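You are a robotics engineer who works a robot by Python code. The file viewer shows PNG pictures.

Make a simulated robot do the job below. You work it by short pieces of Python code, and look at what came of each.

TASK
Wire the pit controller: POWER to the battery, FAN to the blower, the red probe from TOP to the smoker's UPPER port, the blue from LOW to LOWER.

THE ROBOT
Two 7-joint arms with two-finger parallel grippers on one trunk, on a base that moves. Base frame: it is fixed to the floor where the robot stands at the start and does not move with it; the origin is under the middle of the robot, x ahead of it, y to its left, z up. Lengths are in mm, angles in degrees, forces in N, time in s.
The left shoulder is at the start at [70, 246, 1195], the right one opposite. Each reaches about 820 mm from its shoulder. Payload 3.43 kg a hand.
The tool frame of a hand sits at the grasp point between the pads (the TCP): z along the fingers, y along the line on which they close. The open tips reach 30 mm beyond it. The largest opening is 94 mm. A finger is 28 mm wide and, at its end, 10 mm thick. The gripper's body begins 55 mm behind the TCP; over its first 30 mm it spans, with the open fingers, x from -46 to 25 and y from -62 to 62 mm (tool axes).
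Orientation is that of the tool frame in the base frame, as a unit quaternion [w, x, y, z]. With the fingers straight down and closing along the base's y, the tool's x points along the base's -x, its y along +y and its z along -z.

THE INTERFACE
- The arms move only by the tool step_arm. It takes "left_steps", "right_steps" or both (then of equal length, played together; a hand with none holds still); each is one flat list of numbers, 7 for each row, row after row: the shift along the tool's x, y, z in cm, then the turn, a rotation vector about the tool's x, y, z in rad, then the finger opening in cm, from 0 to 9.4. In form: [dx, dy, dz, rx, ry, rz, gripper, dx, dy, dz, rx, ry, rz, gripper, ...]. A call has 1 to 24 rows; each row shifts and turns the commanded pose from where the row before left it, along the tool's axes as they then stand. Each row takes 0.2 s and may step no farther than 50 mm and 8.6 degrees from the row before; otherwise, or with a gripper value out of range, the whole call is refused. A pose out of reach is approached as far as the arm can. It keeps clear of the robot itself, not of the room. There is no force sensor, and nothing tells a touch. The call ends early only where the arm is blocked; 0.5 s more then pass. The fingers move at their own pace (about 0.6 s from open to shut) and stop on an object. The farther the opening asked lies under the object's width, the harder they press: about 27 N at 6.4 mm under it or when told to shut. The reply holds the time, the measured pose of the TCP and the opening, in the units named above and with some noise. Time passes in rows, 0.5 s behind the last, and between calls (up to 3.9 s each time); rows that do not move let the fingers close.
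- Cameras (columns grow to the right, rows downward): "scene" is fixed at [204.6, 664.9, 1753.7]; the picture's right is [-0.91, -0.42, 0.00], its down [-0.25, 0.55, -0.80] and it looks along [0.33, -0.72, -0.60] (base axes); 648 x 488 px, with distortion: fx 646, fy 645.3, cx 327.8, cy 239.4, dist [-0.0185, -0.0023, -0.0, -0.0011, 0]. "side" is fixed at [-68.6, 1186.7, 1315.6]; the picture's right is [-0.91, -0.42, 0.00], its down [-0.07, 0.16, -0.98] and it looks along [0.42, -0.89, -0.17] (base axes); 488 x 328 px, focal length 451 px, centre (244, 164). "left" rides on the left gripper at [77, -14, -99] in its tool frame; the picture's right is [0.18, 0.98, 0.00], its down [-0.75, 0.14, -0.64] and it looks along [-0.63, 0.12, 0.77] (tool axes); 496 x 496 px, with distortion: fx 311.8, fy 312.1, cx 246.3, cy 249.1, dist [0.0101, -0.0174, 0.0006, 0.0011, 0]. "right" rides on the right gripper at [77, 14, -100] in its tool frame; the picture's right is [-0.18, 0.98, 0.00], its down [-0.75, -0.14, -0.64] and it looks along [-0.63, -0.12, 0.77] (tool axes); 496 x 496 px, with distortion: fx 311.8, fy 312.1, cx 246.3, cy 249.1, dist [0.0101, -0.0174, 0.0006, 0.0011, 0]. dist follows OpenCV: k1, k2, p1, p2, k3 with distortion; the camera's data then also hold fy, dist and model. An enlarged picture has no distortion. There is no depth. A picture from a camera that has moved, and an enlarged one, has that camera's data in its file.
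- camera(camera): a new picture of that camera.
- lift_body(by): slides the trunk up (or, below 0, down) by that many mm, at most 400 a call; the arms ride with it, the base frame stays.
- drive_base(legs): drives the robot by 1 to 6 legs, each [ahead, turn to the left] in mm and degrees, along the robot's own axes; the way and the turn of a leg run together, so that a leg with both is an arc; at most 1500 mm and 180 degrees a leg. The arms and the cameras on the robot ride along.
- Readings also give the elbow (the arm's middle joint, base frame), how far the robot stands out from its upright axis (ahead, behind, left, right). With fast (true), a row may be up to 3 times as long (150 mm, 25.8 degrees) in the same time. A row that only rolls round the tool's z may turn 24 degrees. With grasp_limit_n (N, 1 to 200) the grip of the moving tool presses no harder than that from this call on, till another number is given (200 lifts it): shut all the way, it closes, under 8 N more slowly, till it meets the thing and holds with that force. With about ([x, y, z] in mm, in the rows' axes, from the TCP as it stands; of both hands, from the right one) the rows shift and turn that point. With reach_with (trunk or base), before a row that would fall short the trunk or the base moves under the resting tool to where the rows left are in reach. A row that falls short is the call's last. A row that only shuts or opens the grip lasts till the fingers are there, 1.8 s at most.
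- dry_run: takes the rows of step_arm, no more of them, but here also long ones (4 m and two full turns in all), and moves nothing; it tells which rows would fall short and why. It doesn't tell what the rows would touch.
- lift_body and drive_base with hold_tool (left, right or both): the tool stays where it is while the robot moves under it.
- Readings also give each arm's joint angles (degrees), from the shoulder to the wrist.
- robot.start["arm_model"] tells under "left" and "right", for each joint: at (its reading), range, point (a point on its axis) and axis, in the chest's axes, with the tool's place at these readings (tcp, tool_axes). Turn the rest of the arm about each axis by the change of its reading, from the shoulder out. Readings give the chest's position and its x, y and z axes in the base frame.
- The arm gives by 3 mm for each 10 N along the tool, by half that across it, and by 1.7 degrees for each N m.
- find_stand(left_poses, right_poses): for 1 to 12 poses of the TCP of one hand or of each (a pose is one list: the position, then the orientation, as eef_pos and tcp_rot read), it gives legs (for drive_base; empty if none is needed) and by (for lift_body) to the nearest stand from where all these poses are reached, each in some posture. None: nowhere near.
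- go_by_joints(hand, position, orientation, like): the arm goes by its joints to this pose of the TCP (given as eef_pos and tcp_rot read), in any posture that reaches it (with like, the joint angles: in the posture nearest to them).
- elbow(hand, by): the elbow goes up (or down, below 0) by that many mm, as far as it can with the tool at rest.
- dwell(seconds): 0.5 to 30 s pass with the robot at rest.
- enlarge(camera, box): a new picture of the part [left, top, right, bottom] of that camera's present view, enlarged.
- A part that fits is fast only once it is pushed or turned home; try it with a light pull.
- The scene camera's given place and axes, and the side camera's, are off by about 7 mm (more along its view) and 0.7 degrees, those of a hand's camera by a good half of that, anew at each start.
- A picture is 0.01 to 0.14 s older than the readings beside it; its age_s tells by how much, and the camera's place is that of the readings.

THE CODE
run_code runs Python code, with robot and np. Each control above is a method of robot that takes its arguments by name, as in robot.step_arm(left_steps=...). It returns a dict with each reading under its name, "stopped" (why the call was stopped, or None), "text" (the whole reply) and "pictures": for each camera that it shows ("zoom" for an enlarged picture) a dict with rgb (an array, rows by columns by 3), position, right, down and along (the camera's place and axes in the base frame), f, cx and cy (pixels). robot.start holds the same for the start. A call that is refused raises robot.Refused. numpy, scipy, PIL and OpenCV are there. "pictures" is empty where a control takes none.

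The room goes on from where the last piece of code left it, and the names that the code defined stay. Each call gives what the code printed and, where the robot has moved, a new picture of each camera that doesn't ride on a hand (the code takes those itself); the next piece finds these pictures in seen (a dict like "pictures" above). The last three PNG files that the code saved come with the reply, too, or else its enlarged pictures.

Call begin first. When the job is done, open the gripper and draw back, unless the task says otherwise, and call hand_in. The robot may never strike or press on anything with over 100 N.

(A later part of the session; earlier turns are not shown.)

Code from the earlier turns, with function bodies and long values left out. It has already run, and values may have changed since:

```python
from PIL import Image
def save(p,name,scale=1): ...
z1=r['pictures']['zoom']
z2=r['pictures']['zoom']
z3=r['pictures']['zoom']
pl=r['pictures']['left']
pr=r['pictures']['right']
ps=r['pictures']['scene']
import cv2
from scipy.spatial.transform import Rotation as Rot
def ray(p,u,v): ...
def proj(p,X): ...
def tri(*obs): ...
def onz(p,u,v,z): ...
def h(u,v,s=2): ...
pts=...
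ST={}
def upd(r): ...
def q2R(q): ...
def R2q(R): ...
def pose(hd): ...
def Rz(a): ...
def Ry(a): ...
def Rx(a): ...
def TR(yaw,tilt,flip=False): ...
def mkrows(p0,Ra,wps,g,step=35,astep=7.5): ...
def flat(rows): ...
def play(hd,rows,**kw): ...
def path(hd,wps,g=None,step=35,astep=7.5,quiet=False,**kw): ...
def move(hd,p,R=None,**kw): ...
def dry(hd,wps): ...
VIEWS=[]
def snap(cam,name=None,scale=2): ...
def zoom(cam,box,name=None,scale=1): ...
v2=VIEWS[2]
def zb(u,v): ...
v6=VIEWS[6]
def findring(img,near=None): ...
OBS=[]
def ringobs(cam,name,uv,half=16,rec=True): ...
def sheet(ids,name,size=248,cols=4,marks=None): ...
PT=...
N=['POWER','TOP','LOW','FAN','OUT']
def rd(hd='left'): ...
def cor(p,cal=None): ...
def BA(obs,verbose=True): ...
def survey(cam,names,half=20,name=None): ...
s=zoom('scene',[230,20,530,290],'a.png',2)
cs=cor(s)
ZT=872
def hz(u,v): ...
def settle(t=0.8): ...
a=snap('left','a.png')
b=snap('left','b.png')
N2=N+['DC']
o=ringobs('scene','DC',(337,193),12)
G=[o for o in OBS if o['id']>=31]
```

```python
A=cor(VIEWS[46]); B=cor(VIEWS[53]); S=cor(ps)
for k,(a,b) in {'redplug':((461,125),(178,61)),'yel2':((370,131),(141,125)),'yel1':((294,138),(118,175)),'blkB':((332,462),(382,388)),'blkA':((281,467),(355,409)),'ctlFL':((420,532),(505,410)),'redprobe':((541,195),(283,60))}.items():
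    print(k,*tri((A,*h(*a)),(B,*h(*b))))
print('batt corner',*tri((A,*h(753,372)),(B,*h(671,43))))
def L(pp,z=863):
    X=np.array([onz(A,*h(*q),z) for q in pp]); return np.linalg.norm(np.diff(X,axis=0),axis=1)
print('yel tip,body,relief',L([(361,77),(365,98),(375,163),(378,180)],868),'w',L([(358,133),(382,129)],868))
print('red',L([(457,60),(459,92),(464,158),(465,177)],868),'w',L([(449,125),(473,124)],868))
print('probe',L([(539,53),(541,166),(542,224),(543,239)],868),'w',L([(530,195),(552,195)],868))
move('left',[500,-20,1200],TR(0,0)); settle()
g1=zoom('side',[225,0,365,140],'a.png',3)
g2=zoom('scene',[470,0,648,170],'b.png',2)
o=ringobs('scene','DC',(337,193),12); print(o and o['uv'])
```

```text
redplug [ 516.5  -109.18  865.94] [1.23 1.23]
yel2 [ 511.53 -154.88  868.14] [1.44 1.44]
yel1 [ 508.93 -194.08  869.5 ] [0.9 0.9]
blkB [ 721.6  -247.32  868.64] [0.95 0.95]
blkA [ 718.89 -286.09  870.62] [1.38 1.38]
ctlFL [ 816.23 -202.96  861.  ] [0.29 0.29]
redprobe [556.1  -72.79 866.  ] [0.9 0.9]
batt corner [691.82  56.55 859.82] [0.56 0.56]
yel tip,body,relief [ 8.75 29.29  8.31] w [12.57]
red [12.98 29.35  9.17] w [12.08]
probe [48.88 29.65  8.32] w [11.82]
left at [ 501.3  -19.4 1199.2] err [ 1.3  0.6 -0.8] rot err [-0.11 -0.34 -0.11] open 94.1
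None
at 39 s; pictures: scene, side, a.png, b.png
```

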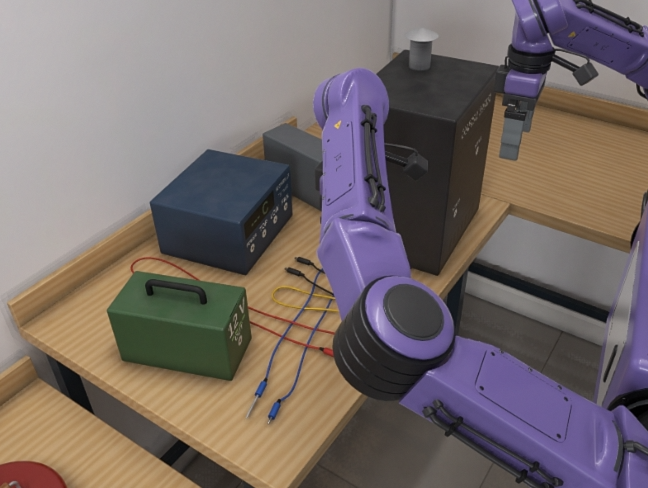

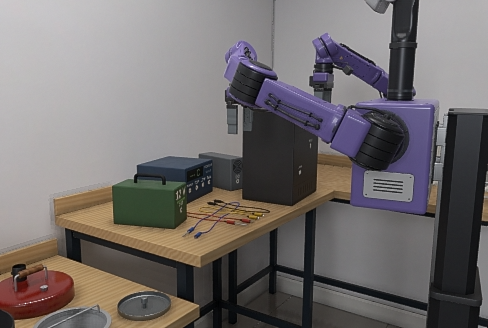

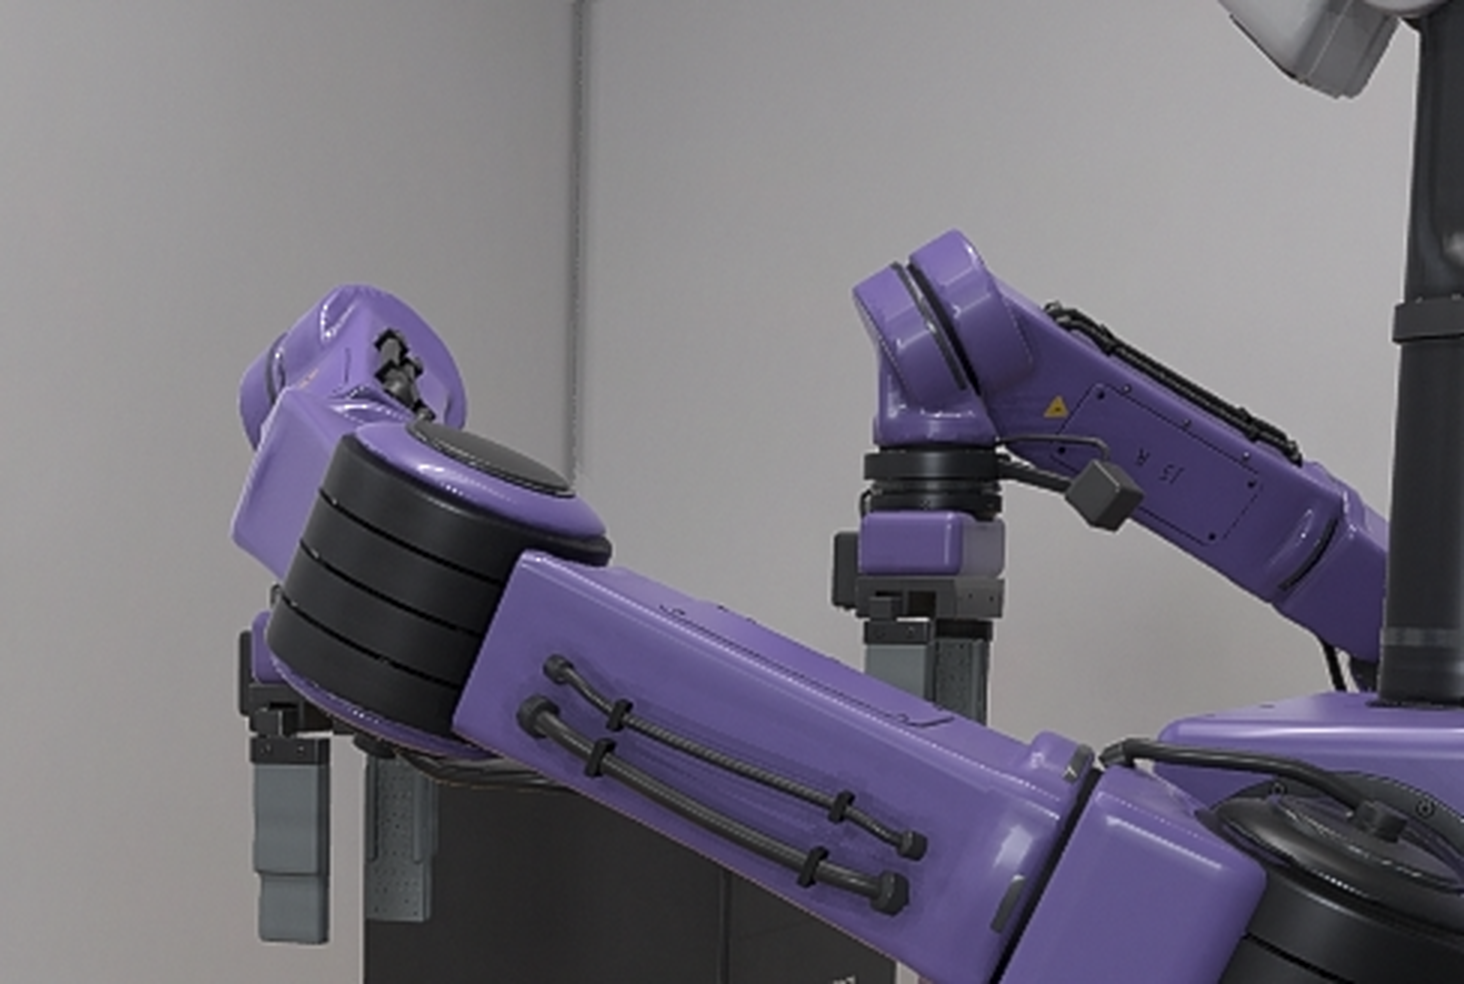

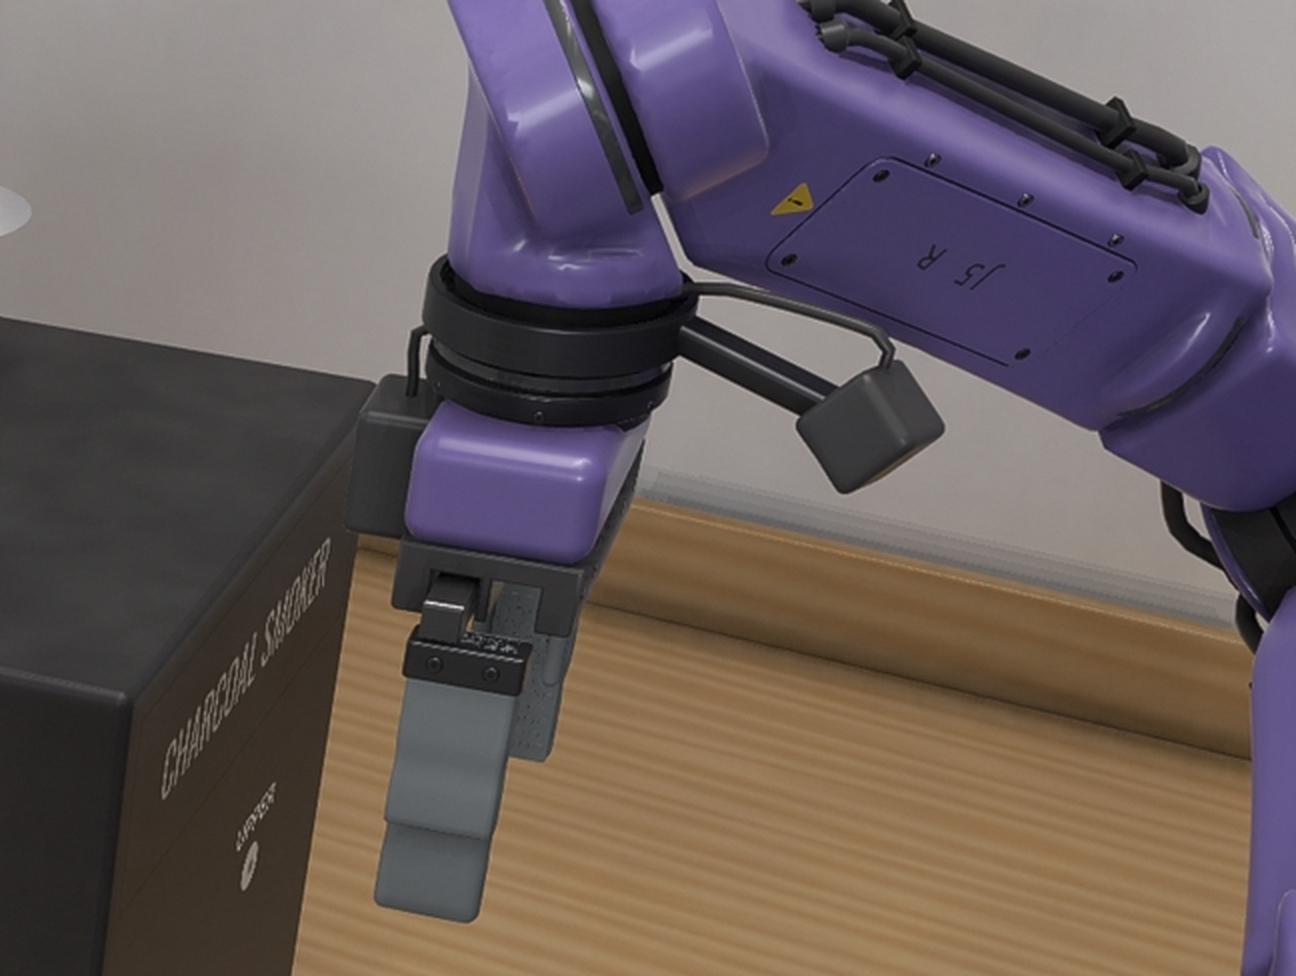

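```python
ZT=860.5
sd=robot.start['pictures']['side']; sd['cam']='side'
def ony(p,u,v,y):
    o,d=ray(p,u,v); return o+d*(y-o[1])/d[1]
for k,uv in {'trunk front bottom':(352,205),'trunk rear bottom':(432,213),'trunk front top':(356,102),'rear top':(438,105)}.items(): print(k,ony(sd,*uv,175))
print('leg',onz(S,440,422,0)); 
R_=cor(pr)
for k,uv in {'leg1':(325,148),'leg2':(765,132),'leg3':(812,130)}.items(): print(k,onz(R_,*h(*uv),0))
for k,uv in {'table edge L':(990,243),'table edge R':(42,273),'bench2':(0,175)}.items(): print(k,onz(R_,*h(*uv),ZT))
print('table corner',onz(cor(pl),*h(770,287),ZT), onz(S,*h(18,607),ZT+40), onz(S,*h(42,660),ZT))
cs=cor(s)
for k,uv in {'smk FL':(858,921),'smk FR':(1001,682),'blower FL':(450,697),'blower side':(333,637),'ctl FL':(168,920),'ctl FR':(331,705),'table corner':(1114,664)}.items(): print(k,onz(cs,*hz(*uv),ZT))
print('blower FR',onz(cor(z2),498,218,ZT))
for k,uv in {'smk FL top':(920,370),'BL':(531,291),'BR':(736,108),'FR':(1075,166),'chim':(790,165)}.items(): print(k,onz(cs,*hz(*uv),1220))
for k,uv in {'blo FL top':(447,520),'BL':(226,413),'BR':(304,375),'FR':(528,475)}.items(): print(k,onz(cs,*hz(*uv),995))
for k,uv in {'batt FL':(463,759),'batt FR':(503,680),'batt BL':(244,720)}.items(): print(k,onz(S,*h(*uv),ZT))
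for k,uv in {'batt FL':(459,648),'batt FR':(490,575),'batt BL':(216,620),'BR':(266,544)}.items(): print(k,onz(S,*h(*uv),990))
print('smk back',*tri((cor(v2),*h(63,121)),(cor(v6),*h(209,93)),(cor(ps),*h(696,494))))
print('ctl top L',*tri((cor(v2),*h(383,513)),(cor(z2),174,287),(cor(v6),*h(610,463))))
move('left',[420,120,1200],TR(0,-20)); settle()
snap('left','a.png')
o=ringobs('scene','DC',(337,193),12); print(o and o['uv'])
```

```text
trunk front bottom [ 128.74  175.   1042.29]
trunk rear bottom [ -40.95  175.   1044.19]
trunk front top [ 129.75  175.   1276.37]
rear top [ -36.86  175.   1273.03]
leg [ 445.21 -664.28    0.  ]
leg1 [ 443.43 -678.45    0.  ]
leg2 [569.6  146.48   0.  ]
leg3 [581.95 233.22  -0.  ]
table edge L [474.61  26.84 860.5 ]
table edge R [ 364.14 -693.33  860.5 ]
bench2 [ 295.   -679.09  860.5 ]
table corner [508.11 208.29 860.5 ] [1166.61   96.91  900.5 ] [1131.42  116.44  860.5 ]
smk FL [ 442.04 -370.21  860.5 ]
smk FR [ 427.55 -646.5   860.5 ]
blower FL [ 758.45 -481.03  860.5 ]
blower side [ 863.43 -513.91  860.5 ]
ctl FL [ 813.84 -205.42  860.5 ]
ctl FR [ 827.03 -440.55  860.5 ]
table corner [ 363.21 -698.37  860.5 ]
blower FR [ 729.39 -546.39  860.5 ]
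smk FL top [ 443.4  -365.84 1220.  ]
BL [ 654.78 -371.93 1220.  ]
BR [ 642.01 -657.84 1220.  ]
FR [ 432.06 -649.19 1220.  ]
chim [ 583.57 -586.04 1220.  ]
blo FL top [ 759.92 -484.29  995.  ]
BL [ 959.14 -552.78  995.  ]
BR [ 936.35 -623.86  995.  ]
FR [ 735.69 -557.44  995.  ]
batt FL [693.06  53.24 860.5 ]
batt FR [709.28 -44.88 860.5 ]
batt BL [901.19  96.87 860.5 ]
batt FL [688.35  41.83 990.  ]
batt FR [711.62 -47.68 990.  ]
batt BL [896.43  98.43 990.  ]
BR [921.51  -0.6  990.  ]
smk back [ 650.23 -366.72  872.71] [0.24 0.25 0.07]
ctl top L [ 809.19 -198.26  999.56] [1.04 0.03 1.04]
left at [ 422.1  119.9 1203.5] err [ 2.1 -0.1  3.5] rot err [ 0.13 -0.19  0.09] open 94.1
None
at 42 s; pictures: scene, side, a.png
```

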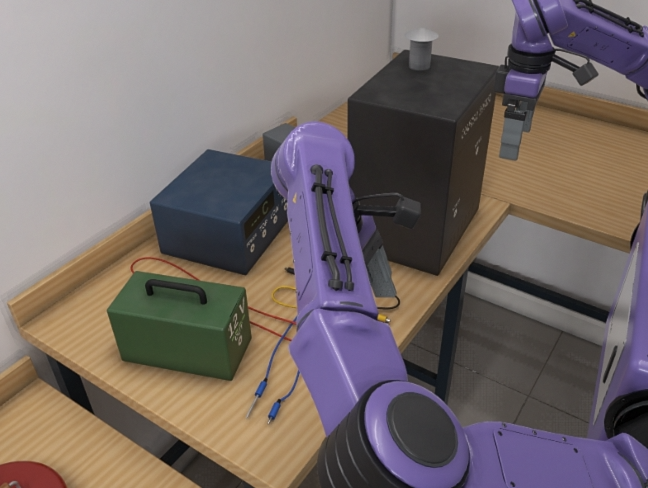

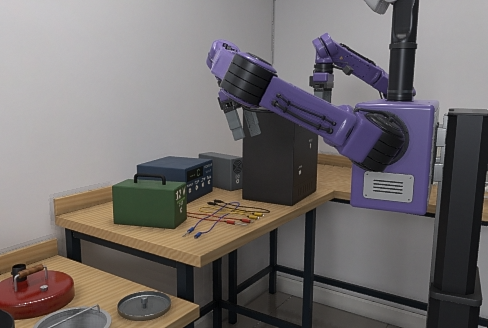

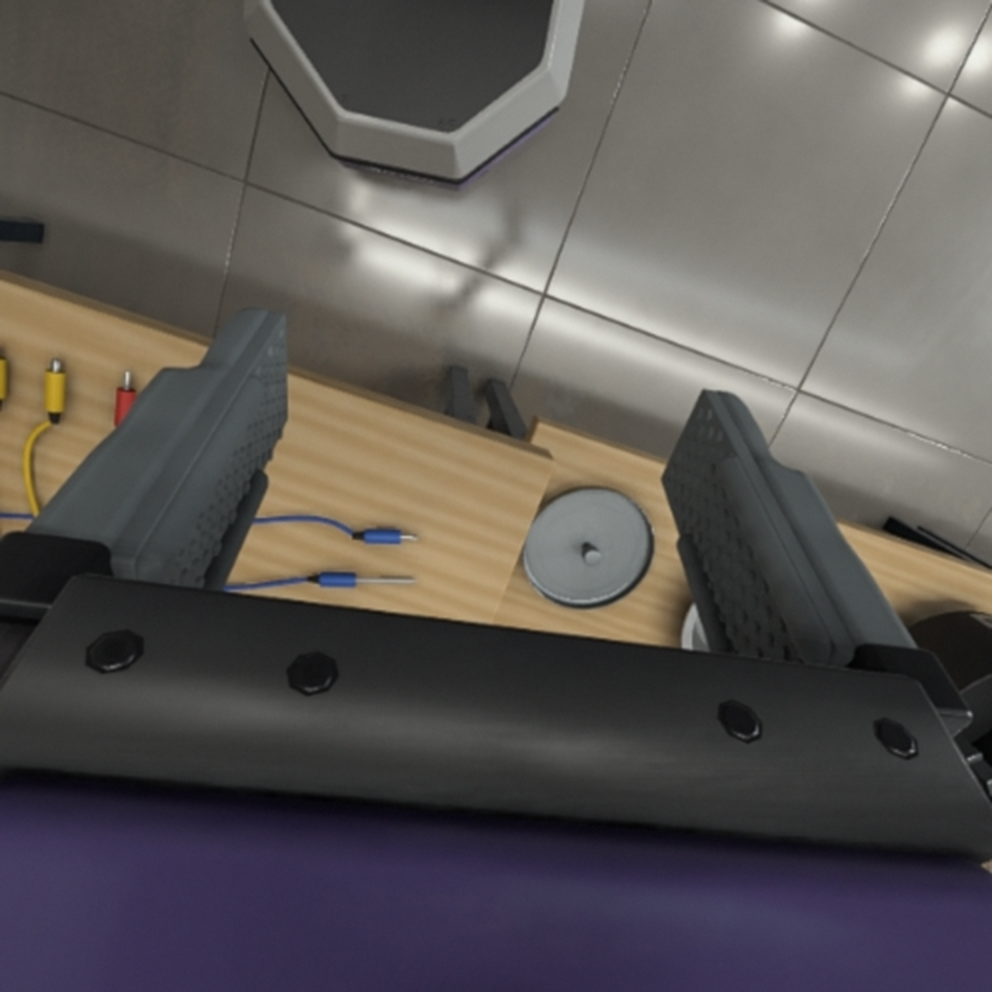

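```python
AM=robot.start['arm_model']
def rodr(a,t):
    K=np.array([[0,-a[2],a[1]],[a[2],0,-a[0]],[-a[1],a[0],0]]); return np.eye(3)+np.sin(t)*K+(1-np.cos(t))*K@K
MOD={}
for hd in AM:
    m=AM[hd]; ax=np.array(m['axis']); ax/=np.linalg.norm(ax,axis=1)[:,None]
    MOD[hd]=dict(at=np.array(m['at']),rng=np.array(m['range']),pt=np.array(m['point']),ax=ax,tcp=np.array(m['tcp']),R=np.array(m['tool_axes']).T)
def fk(hd,q,chest):
    m=MOD[hd]; R=chest[1].copy(); t=chest[0].copy(); P=[];Ax=[]
    for i in range(7):
        P.append(R@m['pt'][i]+t); Ax.append(R@m['ax'][i])
        Ri=rodr(m['ax'][i],np.radians(q[i]-m['at'][i]))
        t=t+R@(m['pt'][i]-Ri@m['pt'][i]); R=R@Ri
    return R@m['tcp']+t,R@m['R'],np.array(P),np.array(Ax)
def chestnow(): return np.array(ST['chest position']),np.array(ST['chest axes']).T
def stand(x,y,hdg,z=1195): return np.array([x,y,z],float),Rz(hdg)
p_,R__,P,Ax=fk('left',ST['left_joint angles'],chestnow()); print(p_,pose('left')[0],P[3],ST['left_elbow'])
def ik(hd,p,R,chest,q0,it=60):
    m=MOD[hd]; q=np.array(q0,float); lo=m['rng'][:,0]+3; hi=m['rng'][:,1]-3; lo[3]=12
    for k in range(it):
        pp,RR,P,Ax=fk(hd,q,chest)
        e=np.r_[(p-pp)/300,cv2.Rodrigues(R@RR.T)[0].ravel()]
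        if np.linalg.norm(e)<1e-3: return q
        J=np.vstack([np.cross(Ax,pp-P).T/300,Ax.T])
        for _ in range(2):
            dq=J.T@np.linalg.solve(J@J.T+1e-3*np.eye(6),e)
            bl=((q<=lo)&(dq<0))|((q>=hi)&(dq>0))
            if not bl.any(): break
            J[:,bl]=0
        dq=np.degrees(dq); dq*=min(1,25/np.abs(dq).max())
        q=np.clip(q+dq,lo,hi)
    return None
def mkbox(fl,yaw,d,w,z1,z0=860.5):  # front-left corner, yaw of depth axis, depth, width(to the right)
    R=Rz(yaw); c=np.array([fl[0],fl[1],0])+R@[d/2,-w/2,0]; c[2]=(z0+z1)/2
    return c,R,np.array([d/2,w/2,(z1-z0)/2])
OB={'smoker':mkbox((442,-366),-2.7,215,285,1222),'chim':mkbox((555,-555),0,60,60,1300),'ctl':mkbox((811,-199),3,210,242,1001),
 'blower':mkbox((758,-481),-20,212,75,997),'batt':mkbox((691,55),10.5,215,103,992),'handle':mkbox((745,25),10.5,120,20,1025),
 'table':mkbox((508,208),-9,640,920,860.5,820),'wall':mkbox((1165,300),-9,100,1500,2500,0),'bench2':mkbox((-600,-550),-9,1000,600,860.5,820)}
def sdf(X,b):
    q=np.abs((X-b[0])@b[1])-b[2]; return np.linalg.norm(np.maximum(q,0),axis=-1)+np.minimum(q.max(-1),0)
def boxpts(x,y,z,st=12):
    g=[np.linspace(a,b,max(2,int(np.ceil((b-a)/st))+1)) for a,b in(x,y,z)]
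    X=np.stack(np.meshgrid(*g,indexing='ij'),-1); mk=np.ones(X.shape[:3],bool); mk[1:-1,1:-1,1:-1]=False
    return X[mk]
def handpts(hd,op=12):
    o=op/2; sg=-1 if hd=='left' else 1
    parts={'finger':np.vstack([boxpts((-14,14),(o,o+10),(0,30)),boxpts((-14,14),(-o-10,-o),(0,30)),boxpts((-15,15),(o,o+16),(-55,0)),boxpts((-15,15),(-o-16,-o),(-55,0))]),
     'body':np.vstack([boxpts((-25,25),(-62,62),(-105,-55)),boxpts((-46,-25),(-35,35),(-108,-55))]),
     'neck':np.array([[38*np.cos(t),38*np.sin(t),z] for t in np.arange(0,6.28,.4) for z in(-110,-125,-140,-155,-170)])}
    al=np.array([-.63,-.12*sg,.77]); rt=np.array([-.18*sg,.98,0]); dn=np.cross(al,rt); c=np.array([77,14*sg,-99.5])
    B=boxpts((-16,16),(-16,16),(-30,3)); parts['cam']=np.vstack([c+B@np.array([rt,dn,al]),np.linspace([35,0,-145],[85,14*sg,-135],5)])
    return parts
def handclear(hd,p,R,op=12,skip=()):
    out={}
    for k,X in handpts(hd,op).items():
        W=p+X@R.T; out[k]=min((round(float(sdf(W,b).min()),1),n) for n,b in OB.items() if n not in skip)
    return out
def armpts(hd,q,chest):
    pp,RR,P,Ax=fk(hd,q,chest)
    S_=[(x,58) for x in np.linspace(P[1],P[3],6)]+[(P[3]+Ax[3]*k,58) for k in(-25,25)]
    S_+=[(x,r) for x,r in zip(np.linspace(P[3],P[5],9),np.linspace(55,45,9))]+[(P[5]+Ax[5]*k,48) for k in(-20,20)]
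    return np.array([x for x,r in S_]),np.array([r for x,r in S_])
def armclear(hd,q,chest):
    X,r=armpts(hd,q,chest); return min((round(float((sdf(X,b)-r).min()),1),n) for n,b in OB.items())
PT['DC']=np.array([745,-516,911.])
YAW={'POWER':3,'TOP':3,'LOW':3,'FAN':3,'OUT':10.5,'DC':-20,'LOWER':-2.7,'UPPER':-2.7}
def inspose(n,tilt,roll,back=0,flip=False,D=19,gz=29):
    a=Rz(YAW[n])[:,0]; R=Rot.from_rotvec(a*np.radians(-roll)).as_matrix()@TR(YAW[n],tilt,flip)
    return PT[n]-a*(D+back)-R[:,2]*gz,R
for n in('DC','FAN','LOW'):
  for flip,tilts in((False,(10,20,30)),(True,(0,10,20))):
    for tilt in tilts:
        for roll in(0,30,45,60,75,90):
            c0=handclear('left',*inspose(n,tilt,roll,0,flip)); c1=handclear('left',*inspose(n,tilt,roll,16,flip))
            m={k:min(c0[k],c1[k]) for k in c0 if k!='finger'}
            if min(m.values())[0]>0: print(n,flip,tilt,roll,m)
```

```text
[ 419.95  120.38 1202.72] [ 422.1  120.  1203.5] [ 290.58  387.09 1320.33] [292.0, 385.4, 1321.4]
DC True 10 30 {'body': (5.2, 'smoker'), 'neck': (19.6, 'smoker'), 'cam': (9.4, 'ctl')}
FAN False 20 45 {'body': (4.9, 'ctl'), 'neck': (33.4, 'ctl'), 'cam': (2.9, 'smoker')}
FAN False 20 60 {'body': (4.9, 'ctl'), 'neck': (31.3, 'ctl'), 'cam': (21.2, 'smoker')}
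FAN False 20 75 {'body': (4.9, 'ctl'), 'neck': (31.3, 'ctl'), 'cam': (35.9, 'smoker')}
FAN False 30 75 {'body': (6.7, 'table'), 'neck': (45.6, 'table'), 'cam': (13.3, 'smoker')}
FAN True 10 0 {'body': (9.3, 'ctl'), 'neck': (54.2, 'ctl'), 'cam': (39.3, 'ctl')}
FAN True 10 30 {'body': (9.3, 'ctl'), 'neck': (25.9, 'ctl'), 'cam': (6.3, 'ctl')}
FAN True 20 0 {'body': (13.6, 'blower'), 'neck': (27.3, 'smoker'), 'cam': (48.3, 'ctl')}
FAN True 20 30 {'body': (24.6, 'ctl'), 'neck': (43.7, 'ctl'), 'cam': (14.0, 'ctl')}
LOW False 20 30 {'body': (3.9, 'ctl'), 'neck': (41.9, 'ctl'), 'cam': (33.6, 'smoker')}
LOW False 20 45 {'body': (3.9, 'ctl'), 'neck': (32.3, 'ctl'), 'cam': (54.6, 'smoker')}
LOW False 20 60 {'body': (3.9, 'ctl'), 'neck': (30.3, 'ctl'), 'cam': (73.6, 'smoker')}
LOW False 20 75 {'body': (3.9, 'ctl'), 'neck': (30.3, 'ctl'), 'cam': (70.2, 'table')}
LOW False 30 30 {'body': (20.6, 'ctl'), 'neck': (61.3, 'ctl'), 'cam': (20.1, 'smoker')}
LOW False 30 45 {'body': (20.6, 'ctl'), 'neck': (55.9, 'ctl'), 'cam': (37.8, 'smoker')}
LOW False 30 60 {'body': (20.6, 'ctl'), 'neck': (55.1, 'ctl'), 'cam': (53.5, 'smoker')}
LOW False 30 75 {'body': (5.5, 'table'), 'neck': (44.5, 'table'), 'cam': (64.4, 'table')}
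LOW True 10 0 {'body': (8.4, 'ctl'), 'neck': (52.9, 'ctl'), 'cam': (38.2, 'ctl')}
LOW True 10 30 {'body': (8.4, 'ctl'), 'neck': (24.4, 'ctl'), 'cam': (5.2, 'ctl')}
LOW True 20 0 {'body': (23.6, 'ctl'), 'neck': (28.0, 'smoker'), 'cam': (47.1, 'ctl')}
LOW True 20 30 {'body': (23.6, 'ctl'), 'neck': (42.2, 'ctl'), 'cam': (12.9, 'ctl')}
at 42 s; pictures: none, as the robot has not moved
```

```python
Z5=cor(VIEWS[5])
def trace(p,pp,z=863,s=2):
    X=np.array([onz(p,*h(*q,s),z) for q in pp]); return X,np.linalg.norm(np.diff(X,axis=0),axis=1).sum()
bl,l1=trace(Z5,[(390,188),(420,228),(470,258),(560,297),(670,332),(800,360),(950,392),(1080,436),(1180,492),(1222,545),(1210,590),(1150,615),(1050,616),(900,592),(750,552),(600,487),(480,428),(390,375),(330,335),(295,293)])
ye,l2=trace(Z5,[(922,660),(885,615),(830,588),(700,547),(580,516),(480,499),(380,481),(270,445),(170,415),(100,407),(40,425),(5,470),(5,525),(50,565),(150,598),(290,615),(420,622),(520,628),(650,650),(750,685),(810,725),(838,778)])
print('black',l1,'yellow',l2)
re,l3=trace(S,[(697,684),(675,670),(620,657),(500,616),(395,557),(350,530),(300,516),(270,524),(264,542),(300,565),(500,638),(570,672),(610,691),(642,699)]); print('red',l3)
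bu,l4=trace(S,[(533,762),(542,720),(565,675),(590,640),(620,595),(632,555),(660,531),(685,540),(682,570),(660,605),(620,675),(600,730),(585,780),(560,803)]); print('blue',l4)
print(bu)
def overlay(p,hd,name,scale=2,op=None):
    im=cv2.resize(np.asarray(p['rgb']).astype(np.uint8),None,fx=scale,fy=scale,interpolation=cv2.INTER_CUBIC)
    P_,R_=pose(hd); q=cor(p)
    for k,X in handpts(hd,ST[hd+'_opening'] if op is None else op).items():
        for u,v in proj(q,P_+X@R_.T): cv2.circle(im,(int((u+.5)*scale),int((v+.5)*scale)),1,(255,255,0),-1)
    Image.fromarray(im).save(name)
def zoomat(cam,X,halfmm,name=None,scale=1):
    p=robot.camera(camera=cam)['pictures'][cam]; p['cam']=cam; q=cor(p)
    u,v=proj(q,X); hf=halfmm*p['f']/((np.array(X)-q['position'])@q['along'])
    H,W=p['rgb'].shape[:2]
    return zoom(cam,[max(0,u-hf),max(0,v-hf),min(W,u+hf),min(H,v+hf)],name,scale)
move('left',[560,60,1200],TR(0,0),g=1.2)
upd(robot.elbow(hand='left',by=150)); settle(); print(ST['left_elbow'],ST['left_joint angles'])
z=zoomat('scene',pose('left')[0]+[0,0,90],150); overlay(z,'left','a.png')
z=zoomat('side',pose('left')[0]+[0,0,90],150); overlay(z,'left','b.png',3)
o=ringobs('scene','DC',(337,193),12); print(o and o['uv'])
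```

```text
black 459.95391899414136 yellow 436.91104017067
red 1038.361067710835
blue 742.7224600536223
[[ 633.51   32.43  863.  ]
 [ 650.06  -14.03  863.  ]
 [ 657.54  -72.61  863.  ]
 [ 657.43 -124.15  863.  ]
 [ 659.25 -194.26  863.  ]
 [ 675.09 -255.22  863.  ]
 [ 664.72 -303.14  863.  ]
 [ 634.07 -300.32  863.  ]
 [ 617.39 -254.86  863.  ]
 [ 616.02 -197.33  863.  ]
 [ 610.05  -93.93  863.  ]
 [ 596.38  -25.02  863.  ]
 [ 582.43   31.43  863.  ]
 [ 590.47   62.34  863.  ]]
left at [ 558.    60.2 1197.6] err [-2.   0.2 -2.4] rot err [ 0.23  0.46 -0.11] open 12.3
[266.8, 225.5, 1409.8] [142.2, -1.0, 33.7, 65.6, 10.7, -98.4, 61.2]
None
at 46 s; pictures: scene, side, a.png, b.png
```

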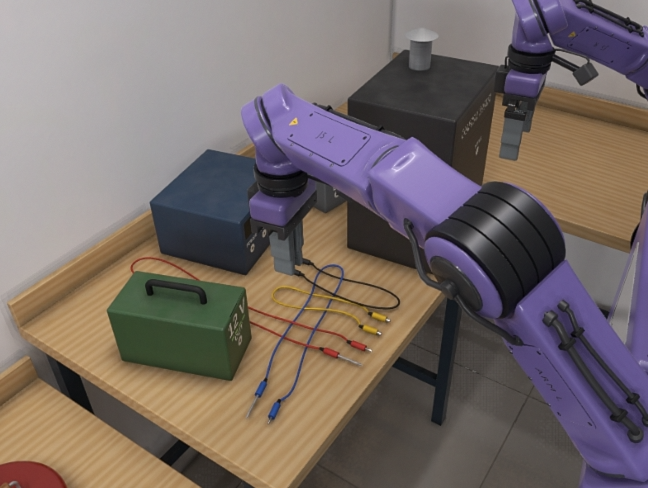

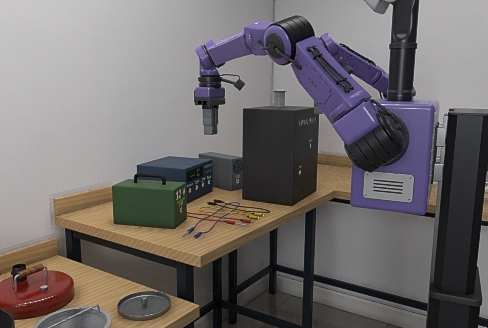

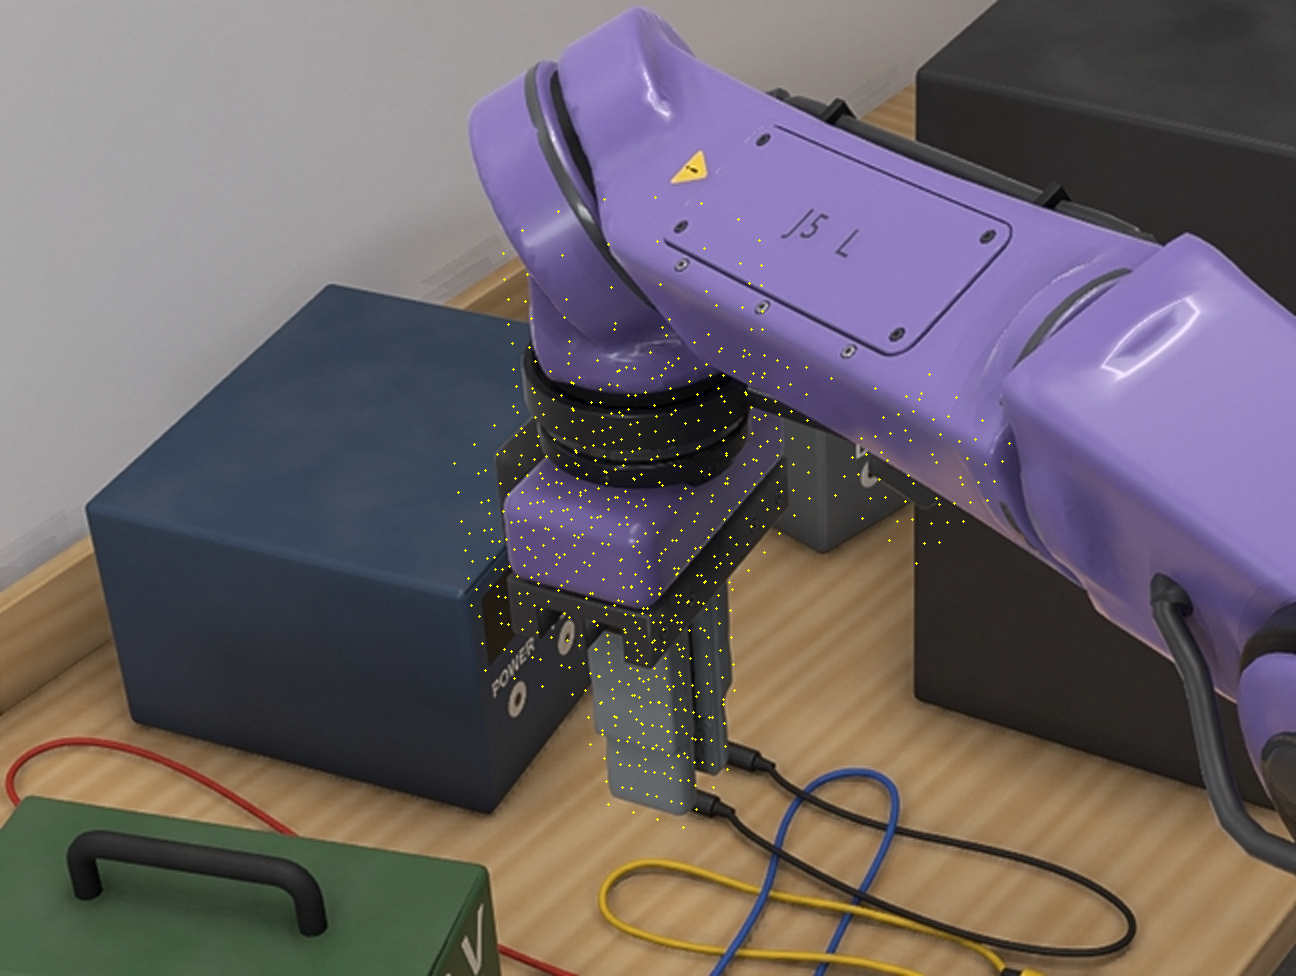

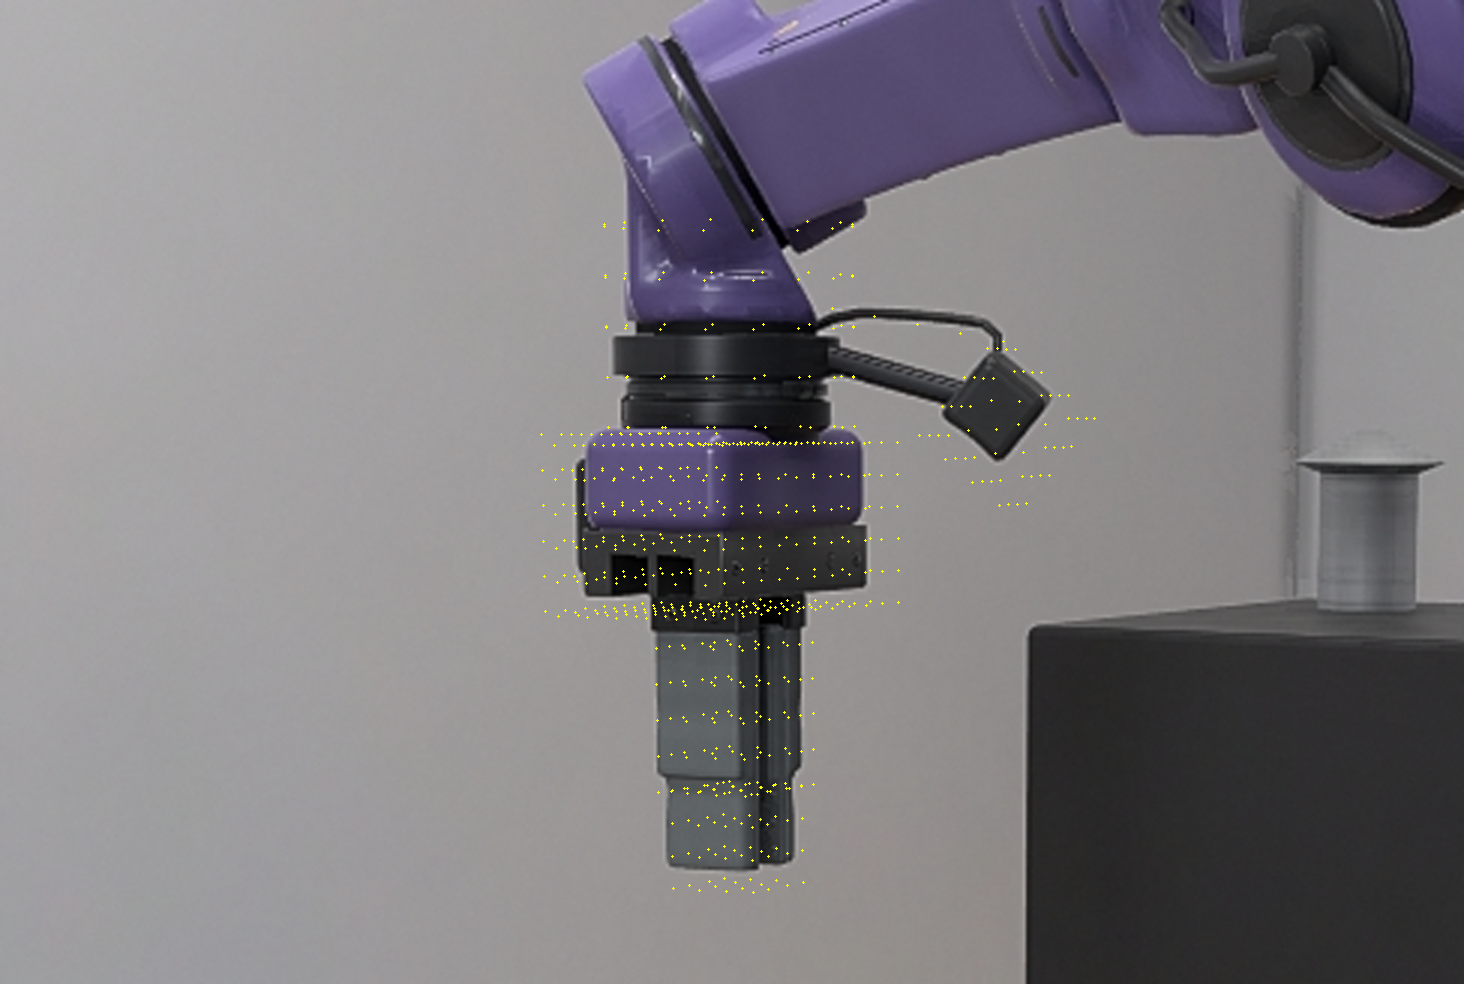

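```python
def handpts(hd,op=12):
    o=op/2; sg=-1 if hd=='left' else 1
    parts={'finger':np.vstack([boxpts((-14,14),(o,o+10),(0,30)),boxpts((-14,14),(-o-10,-o),(0,30)),boxpts((-15,15),(o,o+15),(-55,0)),boxpts((-15,15),(-o-15,-o),(-55,0))]),
     'body':np.vstack([boxpts((-24,24),(-52,52),(-104,-55)),boxpts((-46,-24),(-22,22),(-104,-58))]),
     'neck':np.array([[36*np.cos(t),36*np.sin(t),z] for t in np.arange(0,6.28,.4) for z in(-110,-125,-140,-155,-170)])}
    al=np.array([-.63,-.12*sg,.77]); rt=np.array([-.18*sg,.98,0]); dn=np.cross(al,rt); c=np.array([77,14*sg,-99.5])
    B=boxpts((-14,14),(-14,14),(-26,0)); parts['cam']=np.vstack([c+B@np.array([rt,dn,al]),np.linspace([35,0,-138],[85,14*sg,-135],5)])
    return parts
move('left',[420,230,1310],TR(0,0),g=9.4)
move('right',[290,-300,1300],TR(0,0))
settle()
print(ST['left_elbow'],ST['right_elbow'],ST['stands out'])
s=zoom('scene',[240,110,380,230],'a.png',2)
s2=zoom('side',[165,140,265,215],'b.png',3)
new=[]
for n in PT:
    for cam in('scene','side'):
        p=robot.camera(camera=cam)['pictures'][cam]; p['cam']=cam
        o=ringobs(cam,n,proj(cor(p),PT[n]),10 if cam=='side' else 12,rec=False)
        print(n,cam,o and np.round(o['uv']))
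        if o: new.append(o)
sheet([o['id'] for o in new],'c.png',200,5,new)
```

```text
left at [ 419.2  229.9 1309.4] err [-0.8 -0.1 -0.6] rot err [-0.23 -0.23  0.  ] open 93.7
right at [ 301.7 -305.8 1286.5] err [ 11.7  -5.8 -13.5] rot err [ 0.23 -0.11 -0.11] open 93.8
[134.2, 399.2, 1434.8] [103.9, -513.7, 1303.4] [473.0, 272.0, 479.0, 589.0]
POWER scene [324. 242.]
POWER side [221. 135.]
FAN scene None
FAN side [217. 140.]
OUT scene [324. 245.]
OUT side [222. 126.]
DC scene [460. 259.]
DC side [218. 184.]
LOWER scene None
LOWER side [198. 155.]
TOP scene [322. 243.]
TOP side [219. 138.]
LOW scene None
LOW side [219. 136.]
UPPER scene [323. 243.]
UPPER side [201. 170.]
at 50 s; pictures: scene, side, a.png, b.png, c.png
```

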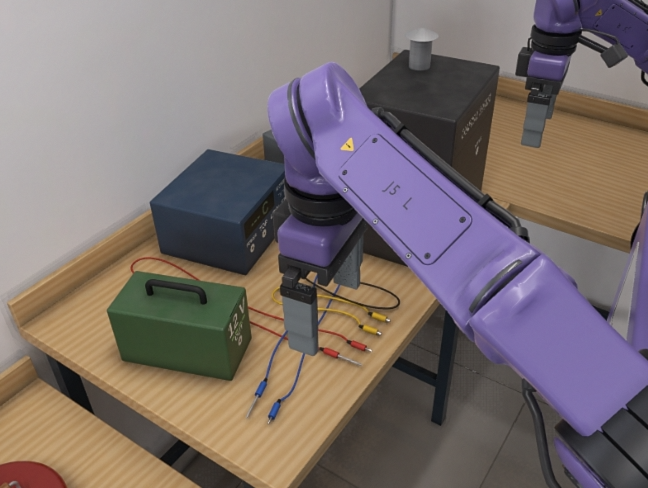

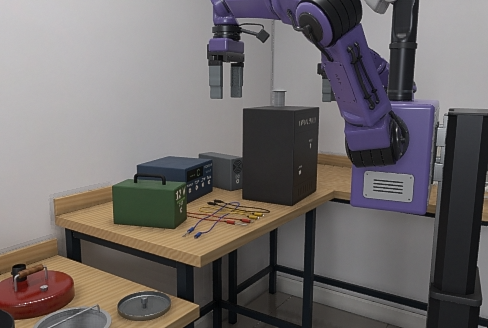

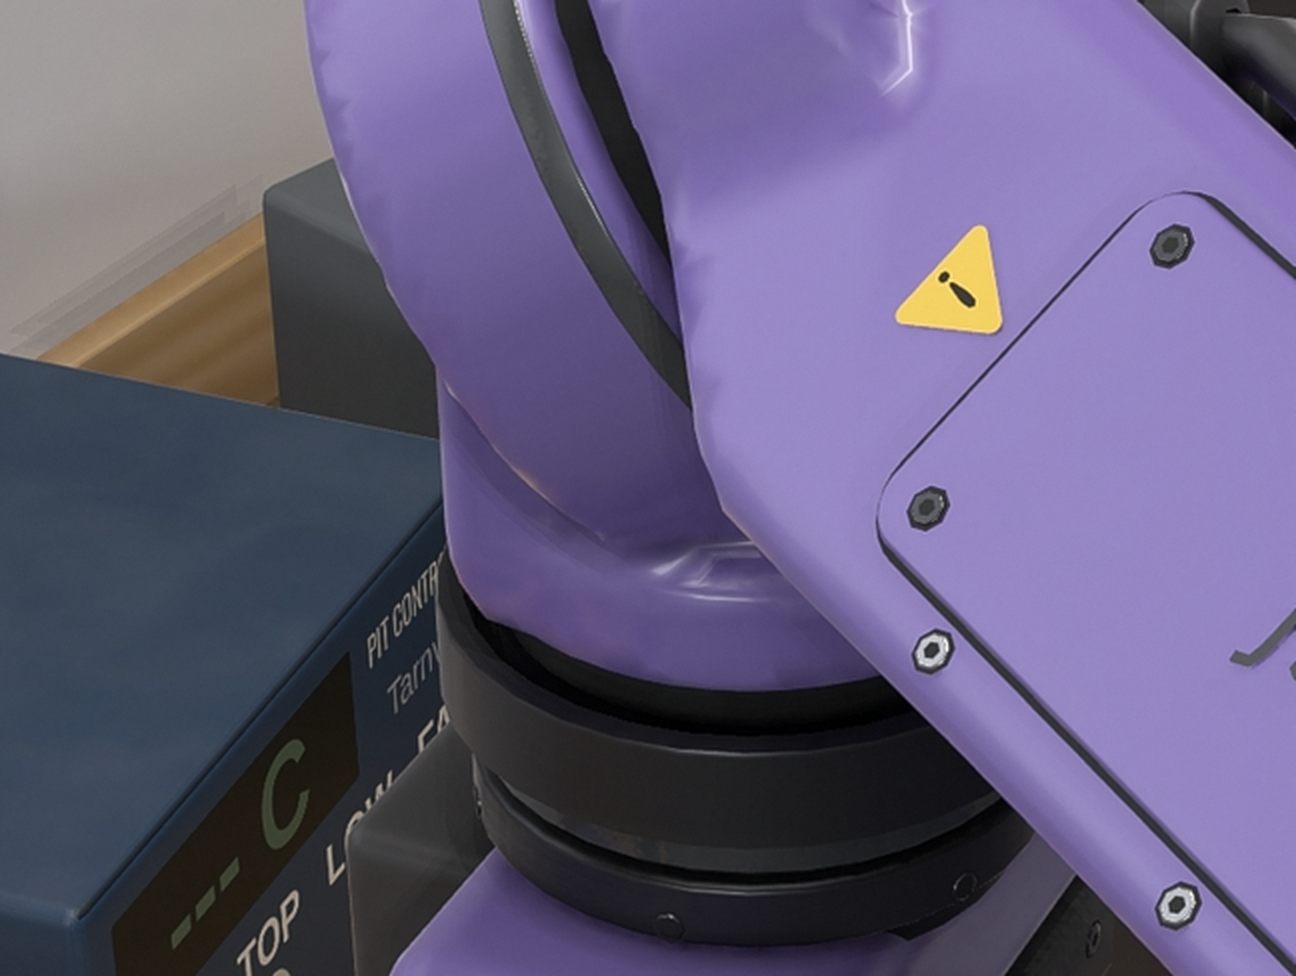

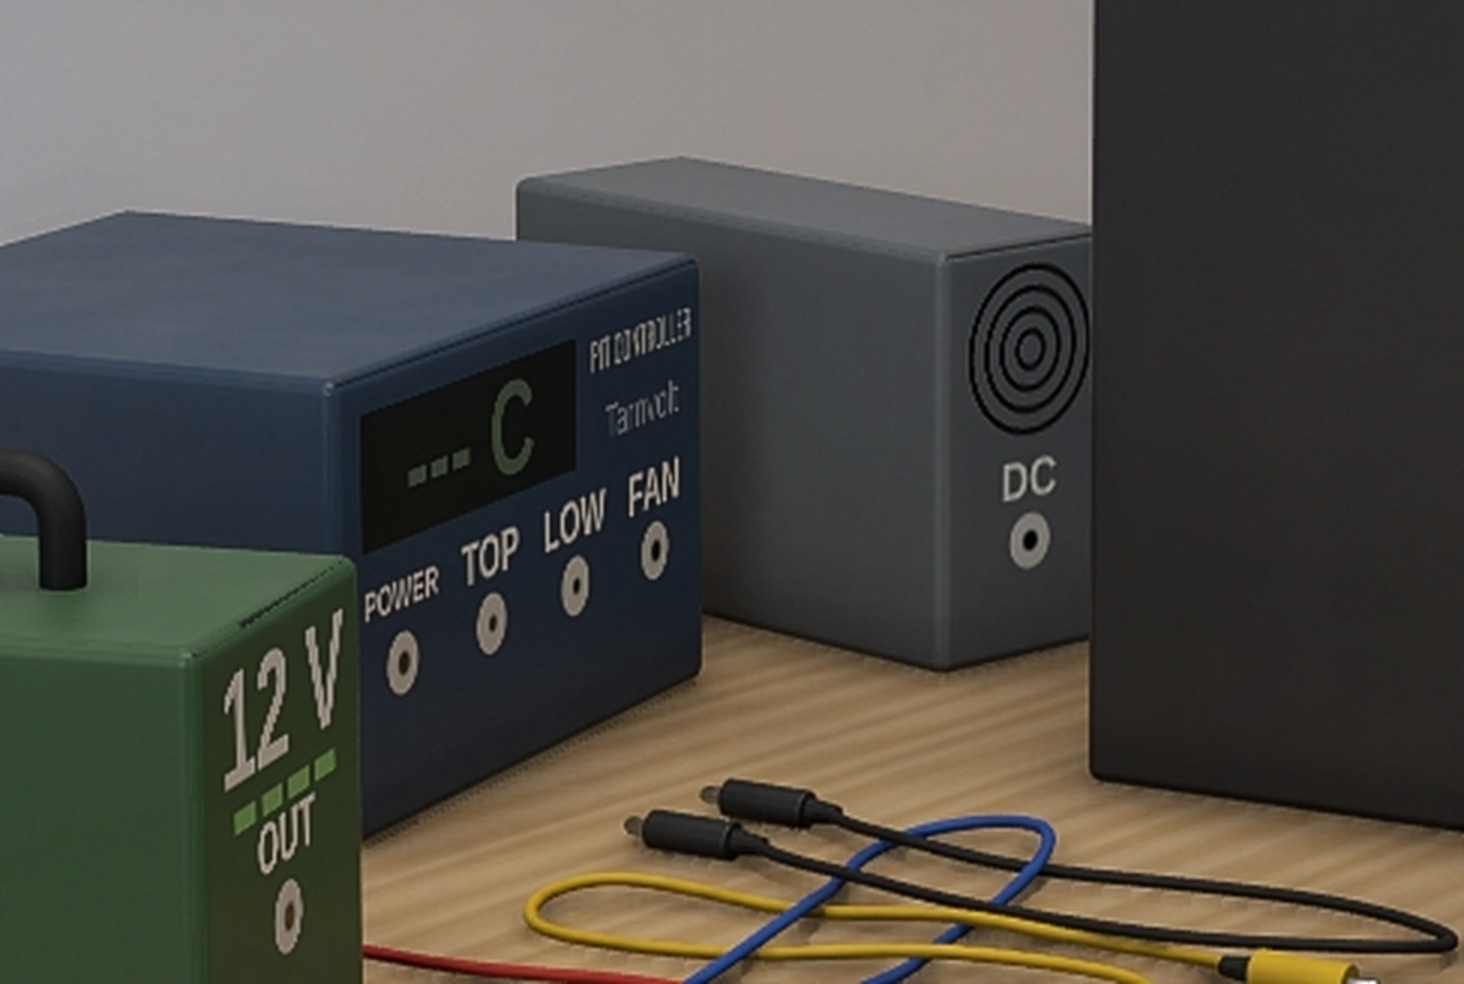

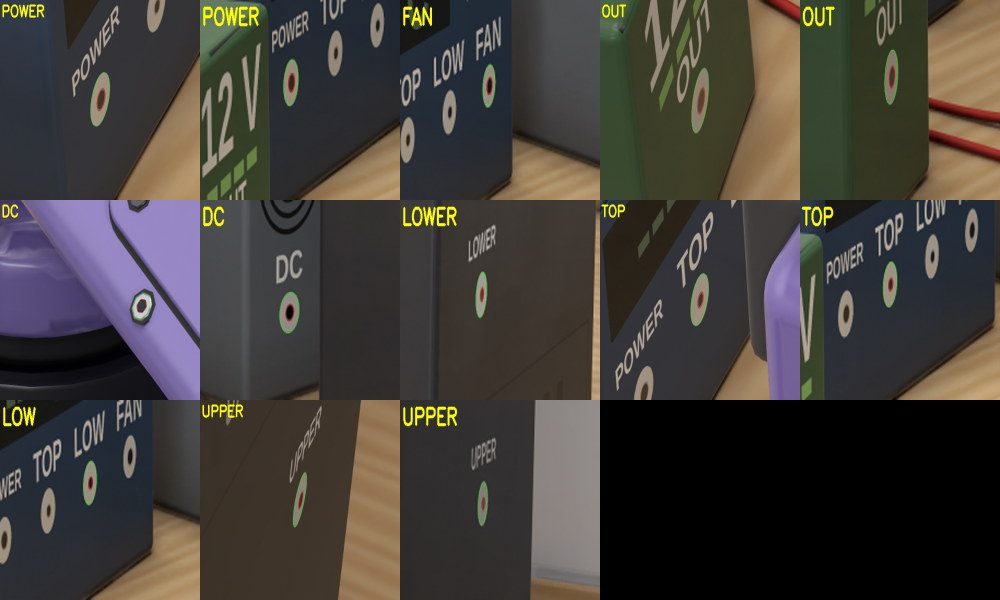

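```python
OBS+= [o for o in new if o['cam']=='side']
b=findring(z2['rgb'][165:225,436:496].repeat(4,0).repeat(4,1)); print(b and b[1])
uvdc=(436+(b[1][0][0]+.5)/4-.5,165+(b[1][0][1]+.5)/4-.5) if b else (466.5,195)
OBS.append(dict(cam='scene',name='DC',p={k:v for k,v in z2.items() if k!='rgb'},uv=uvdc,id=999))
G=[o for o in OBS if o['id']>=31]
BA(G,False)
cs=cor(VIEWS[[v['id'] for v in VIEWS if v['cam']=='scene' and abs(v['f']-646*488/270)<30][0]]) if False else None
S2=cor(s2); Z2=cor(z2)
h3=lambda u,v:h(u,v,3)
print('blower FL bot',*tri((S2,*h3(942,671)),(Z2,431,253),(cor(v6),*h(192,267))), onz(S2,*h3(942,671),ZT), onz(Z2,431,253,ZT))
print('blower FL top',*tri((S2,*h3(944,258)),(Z2,429,105)))
print('blower BL top',*tri((S2,*h3(517,182)),(Z2,241,12)))
print('ctl FR top',*tri((S2,*h3(697,260)),(Z2,322,108)))
print('ctl FR bot',*tri((S2,*h3(701,678)),(Z2,331,261),(cor(v6),*h(299,324))),onz(Z2,331,261,ZT))
print('ctl FL top',*tri((S2,*h3(330,387)),(Z2,174,287),(cor(v6),*h(610,463))))
print('smk BL bot',*tri((S2,*h3(1091,778)),(Z2,498,362),(cor(v6),*h(209,93))),onz(Z2,498,362,ZT))
print('blower FR', onz(Z2,498,218,ZT))
```

```text
((123.06920623779297, 118.78644561767578), (51.751590728759766, 90.62238311767578), 27.960298538208008)
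left [-0.61  1.81 -1.28  0.06  0.3  -0.5 ] +- [0.68 0.98 0.35 0.05 0.08 0.06]
right [-0.79  1.4  -1.71 -0.17 -0.08  0.13] +- [2.58 2.02 2.5  0.25 0.28 0.23]
scene [-5.69  4.68  7.72 -0.11 -0.53  0.44] +- [3.58 3.69 3.26 0.15 0.15 0.16]
side [ -0.94   3.1  -17.13  -0.03   0.26  -0.43] +- [2.96 3.33 4.34 0.1  0.09 0.2 ]
DC [ 741.42 -510.35  901.98] +- [0.86 1.9  1.44]
FAN [ 821.2  -401.89  911.78] +- [0.64 0.69 1.14]
LOW [ 818.38 -346.57  911.76] +- [0.89 1.27 1.35]
LOWER [ 438.9  -432.31  981.5 ] +- [1.19 3.4  2.04]
OUT [698.71   4.04 910.95] +- [0.29 0.35 1.09]
POWER [ 812.52 -235.69  911.84] +- [0.48 0.39 1.15]
TOP [ 815.12 -290.56  912.17] +- [0.59 0.59 1.18]
UPPER [ 432.91 -541.28 1072.56] +- [1.44 4.57 2.15]
rms 0.3003639126357525
blower FL bot [ 755.65 -475.2   863.79] [0.52 0.82 1.33] [ 762.75 -488.71  860.5 ] [ 758.64 -480.21  860.5 ]
blower FL top [ 753.59 -470.68 1001.16] [0.02 0.02]
blower BL top [ 952.07 -540.47 1001.83] [0.21 0.21]
ctl FR top [ 824.99 -436.76 1000.02] [0.04 0.04]
ctl FR bot [ 823.99 -436.32  862.69] [0.16 0.32 0.19] [ 825.61 -438.66  860.5 ]
ctl FL top [ 809.98 -197.43  999.73] [1.84 1.29 0.75]
smk BL bot [ 654.62 -372.67  863.49] [0.5  1.37 1.01] [ 655.26 -374.13  860.5 ]
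blower FR [ 730.07 -546.66  860.5 ]
at 50 s; pictures: none, as the robot has not moved
```

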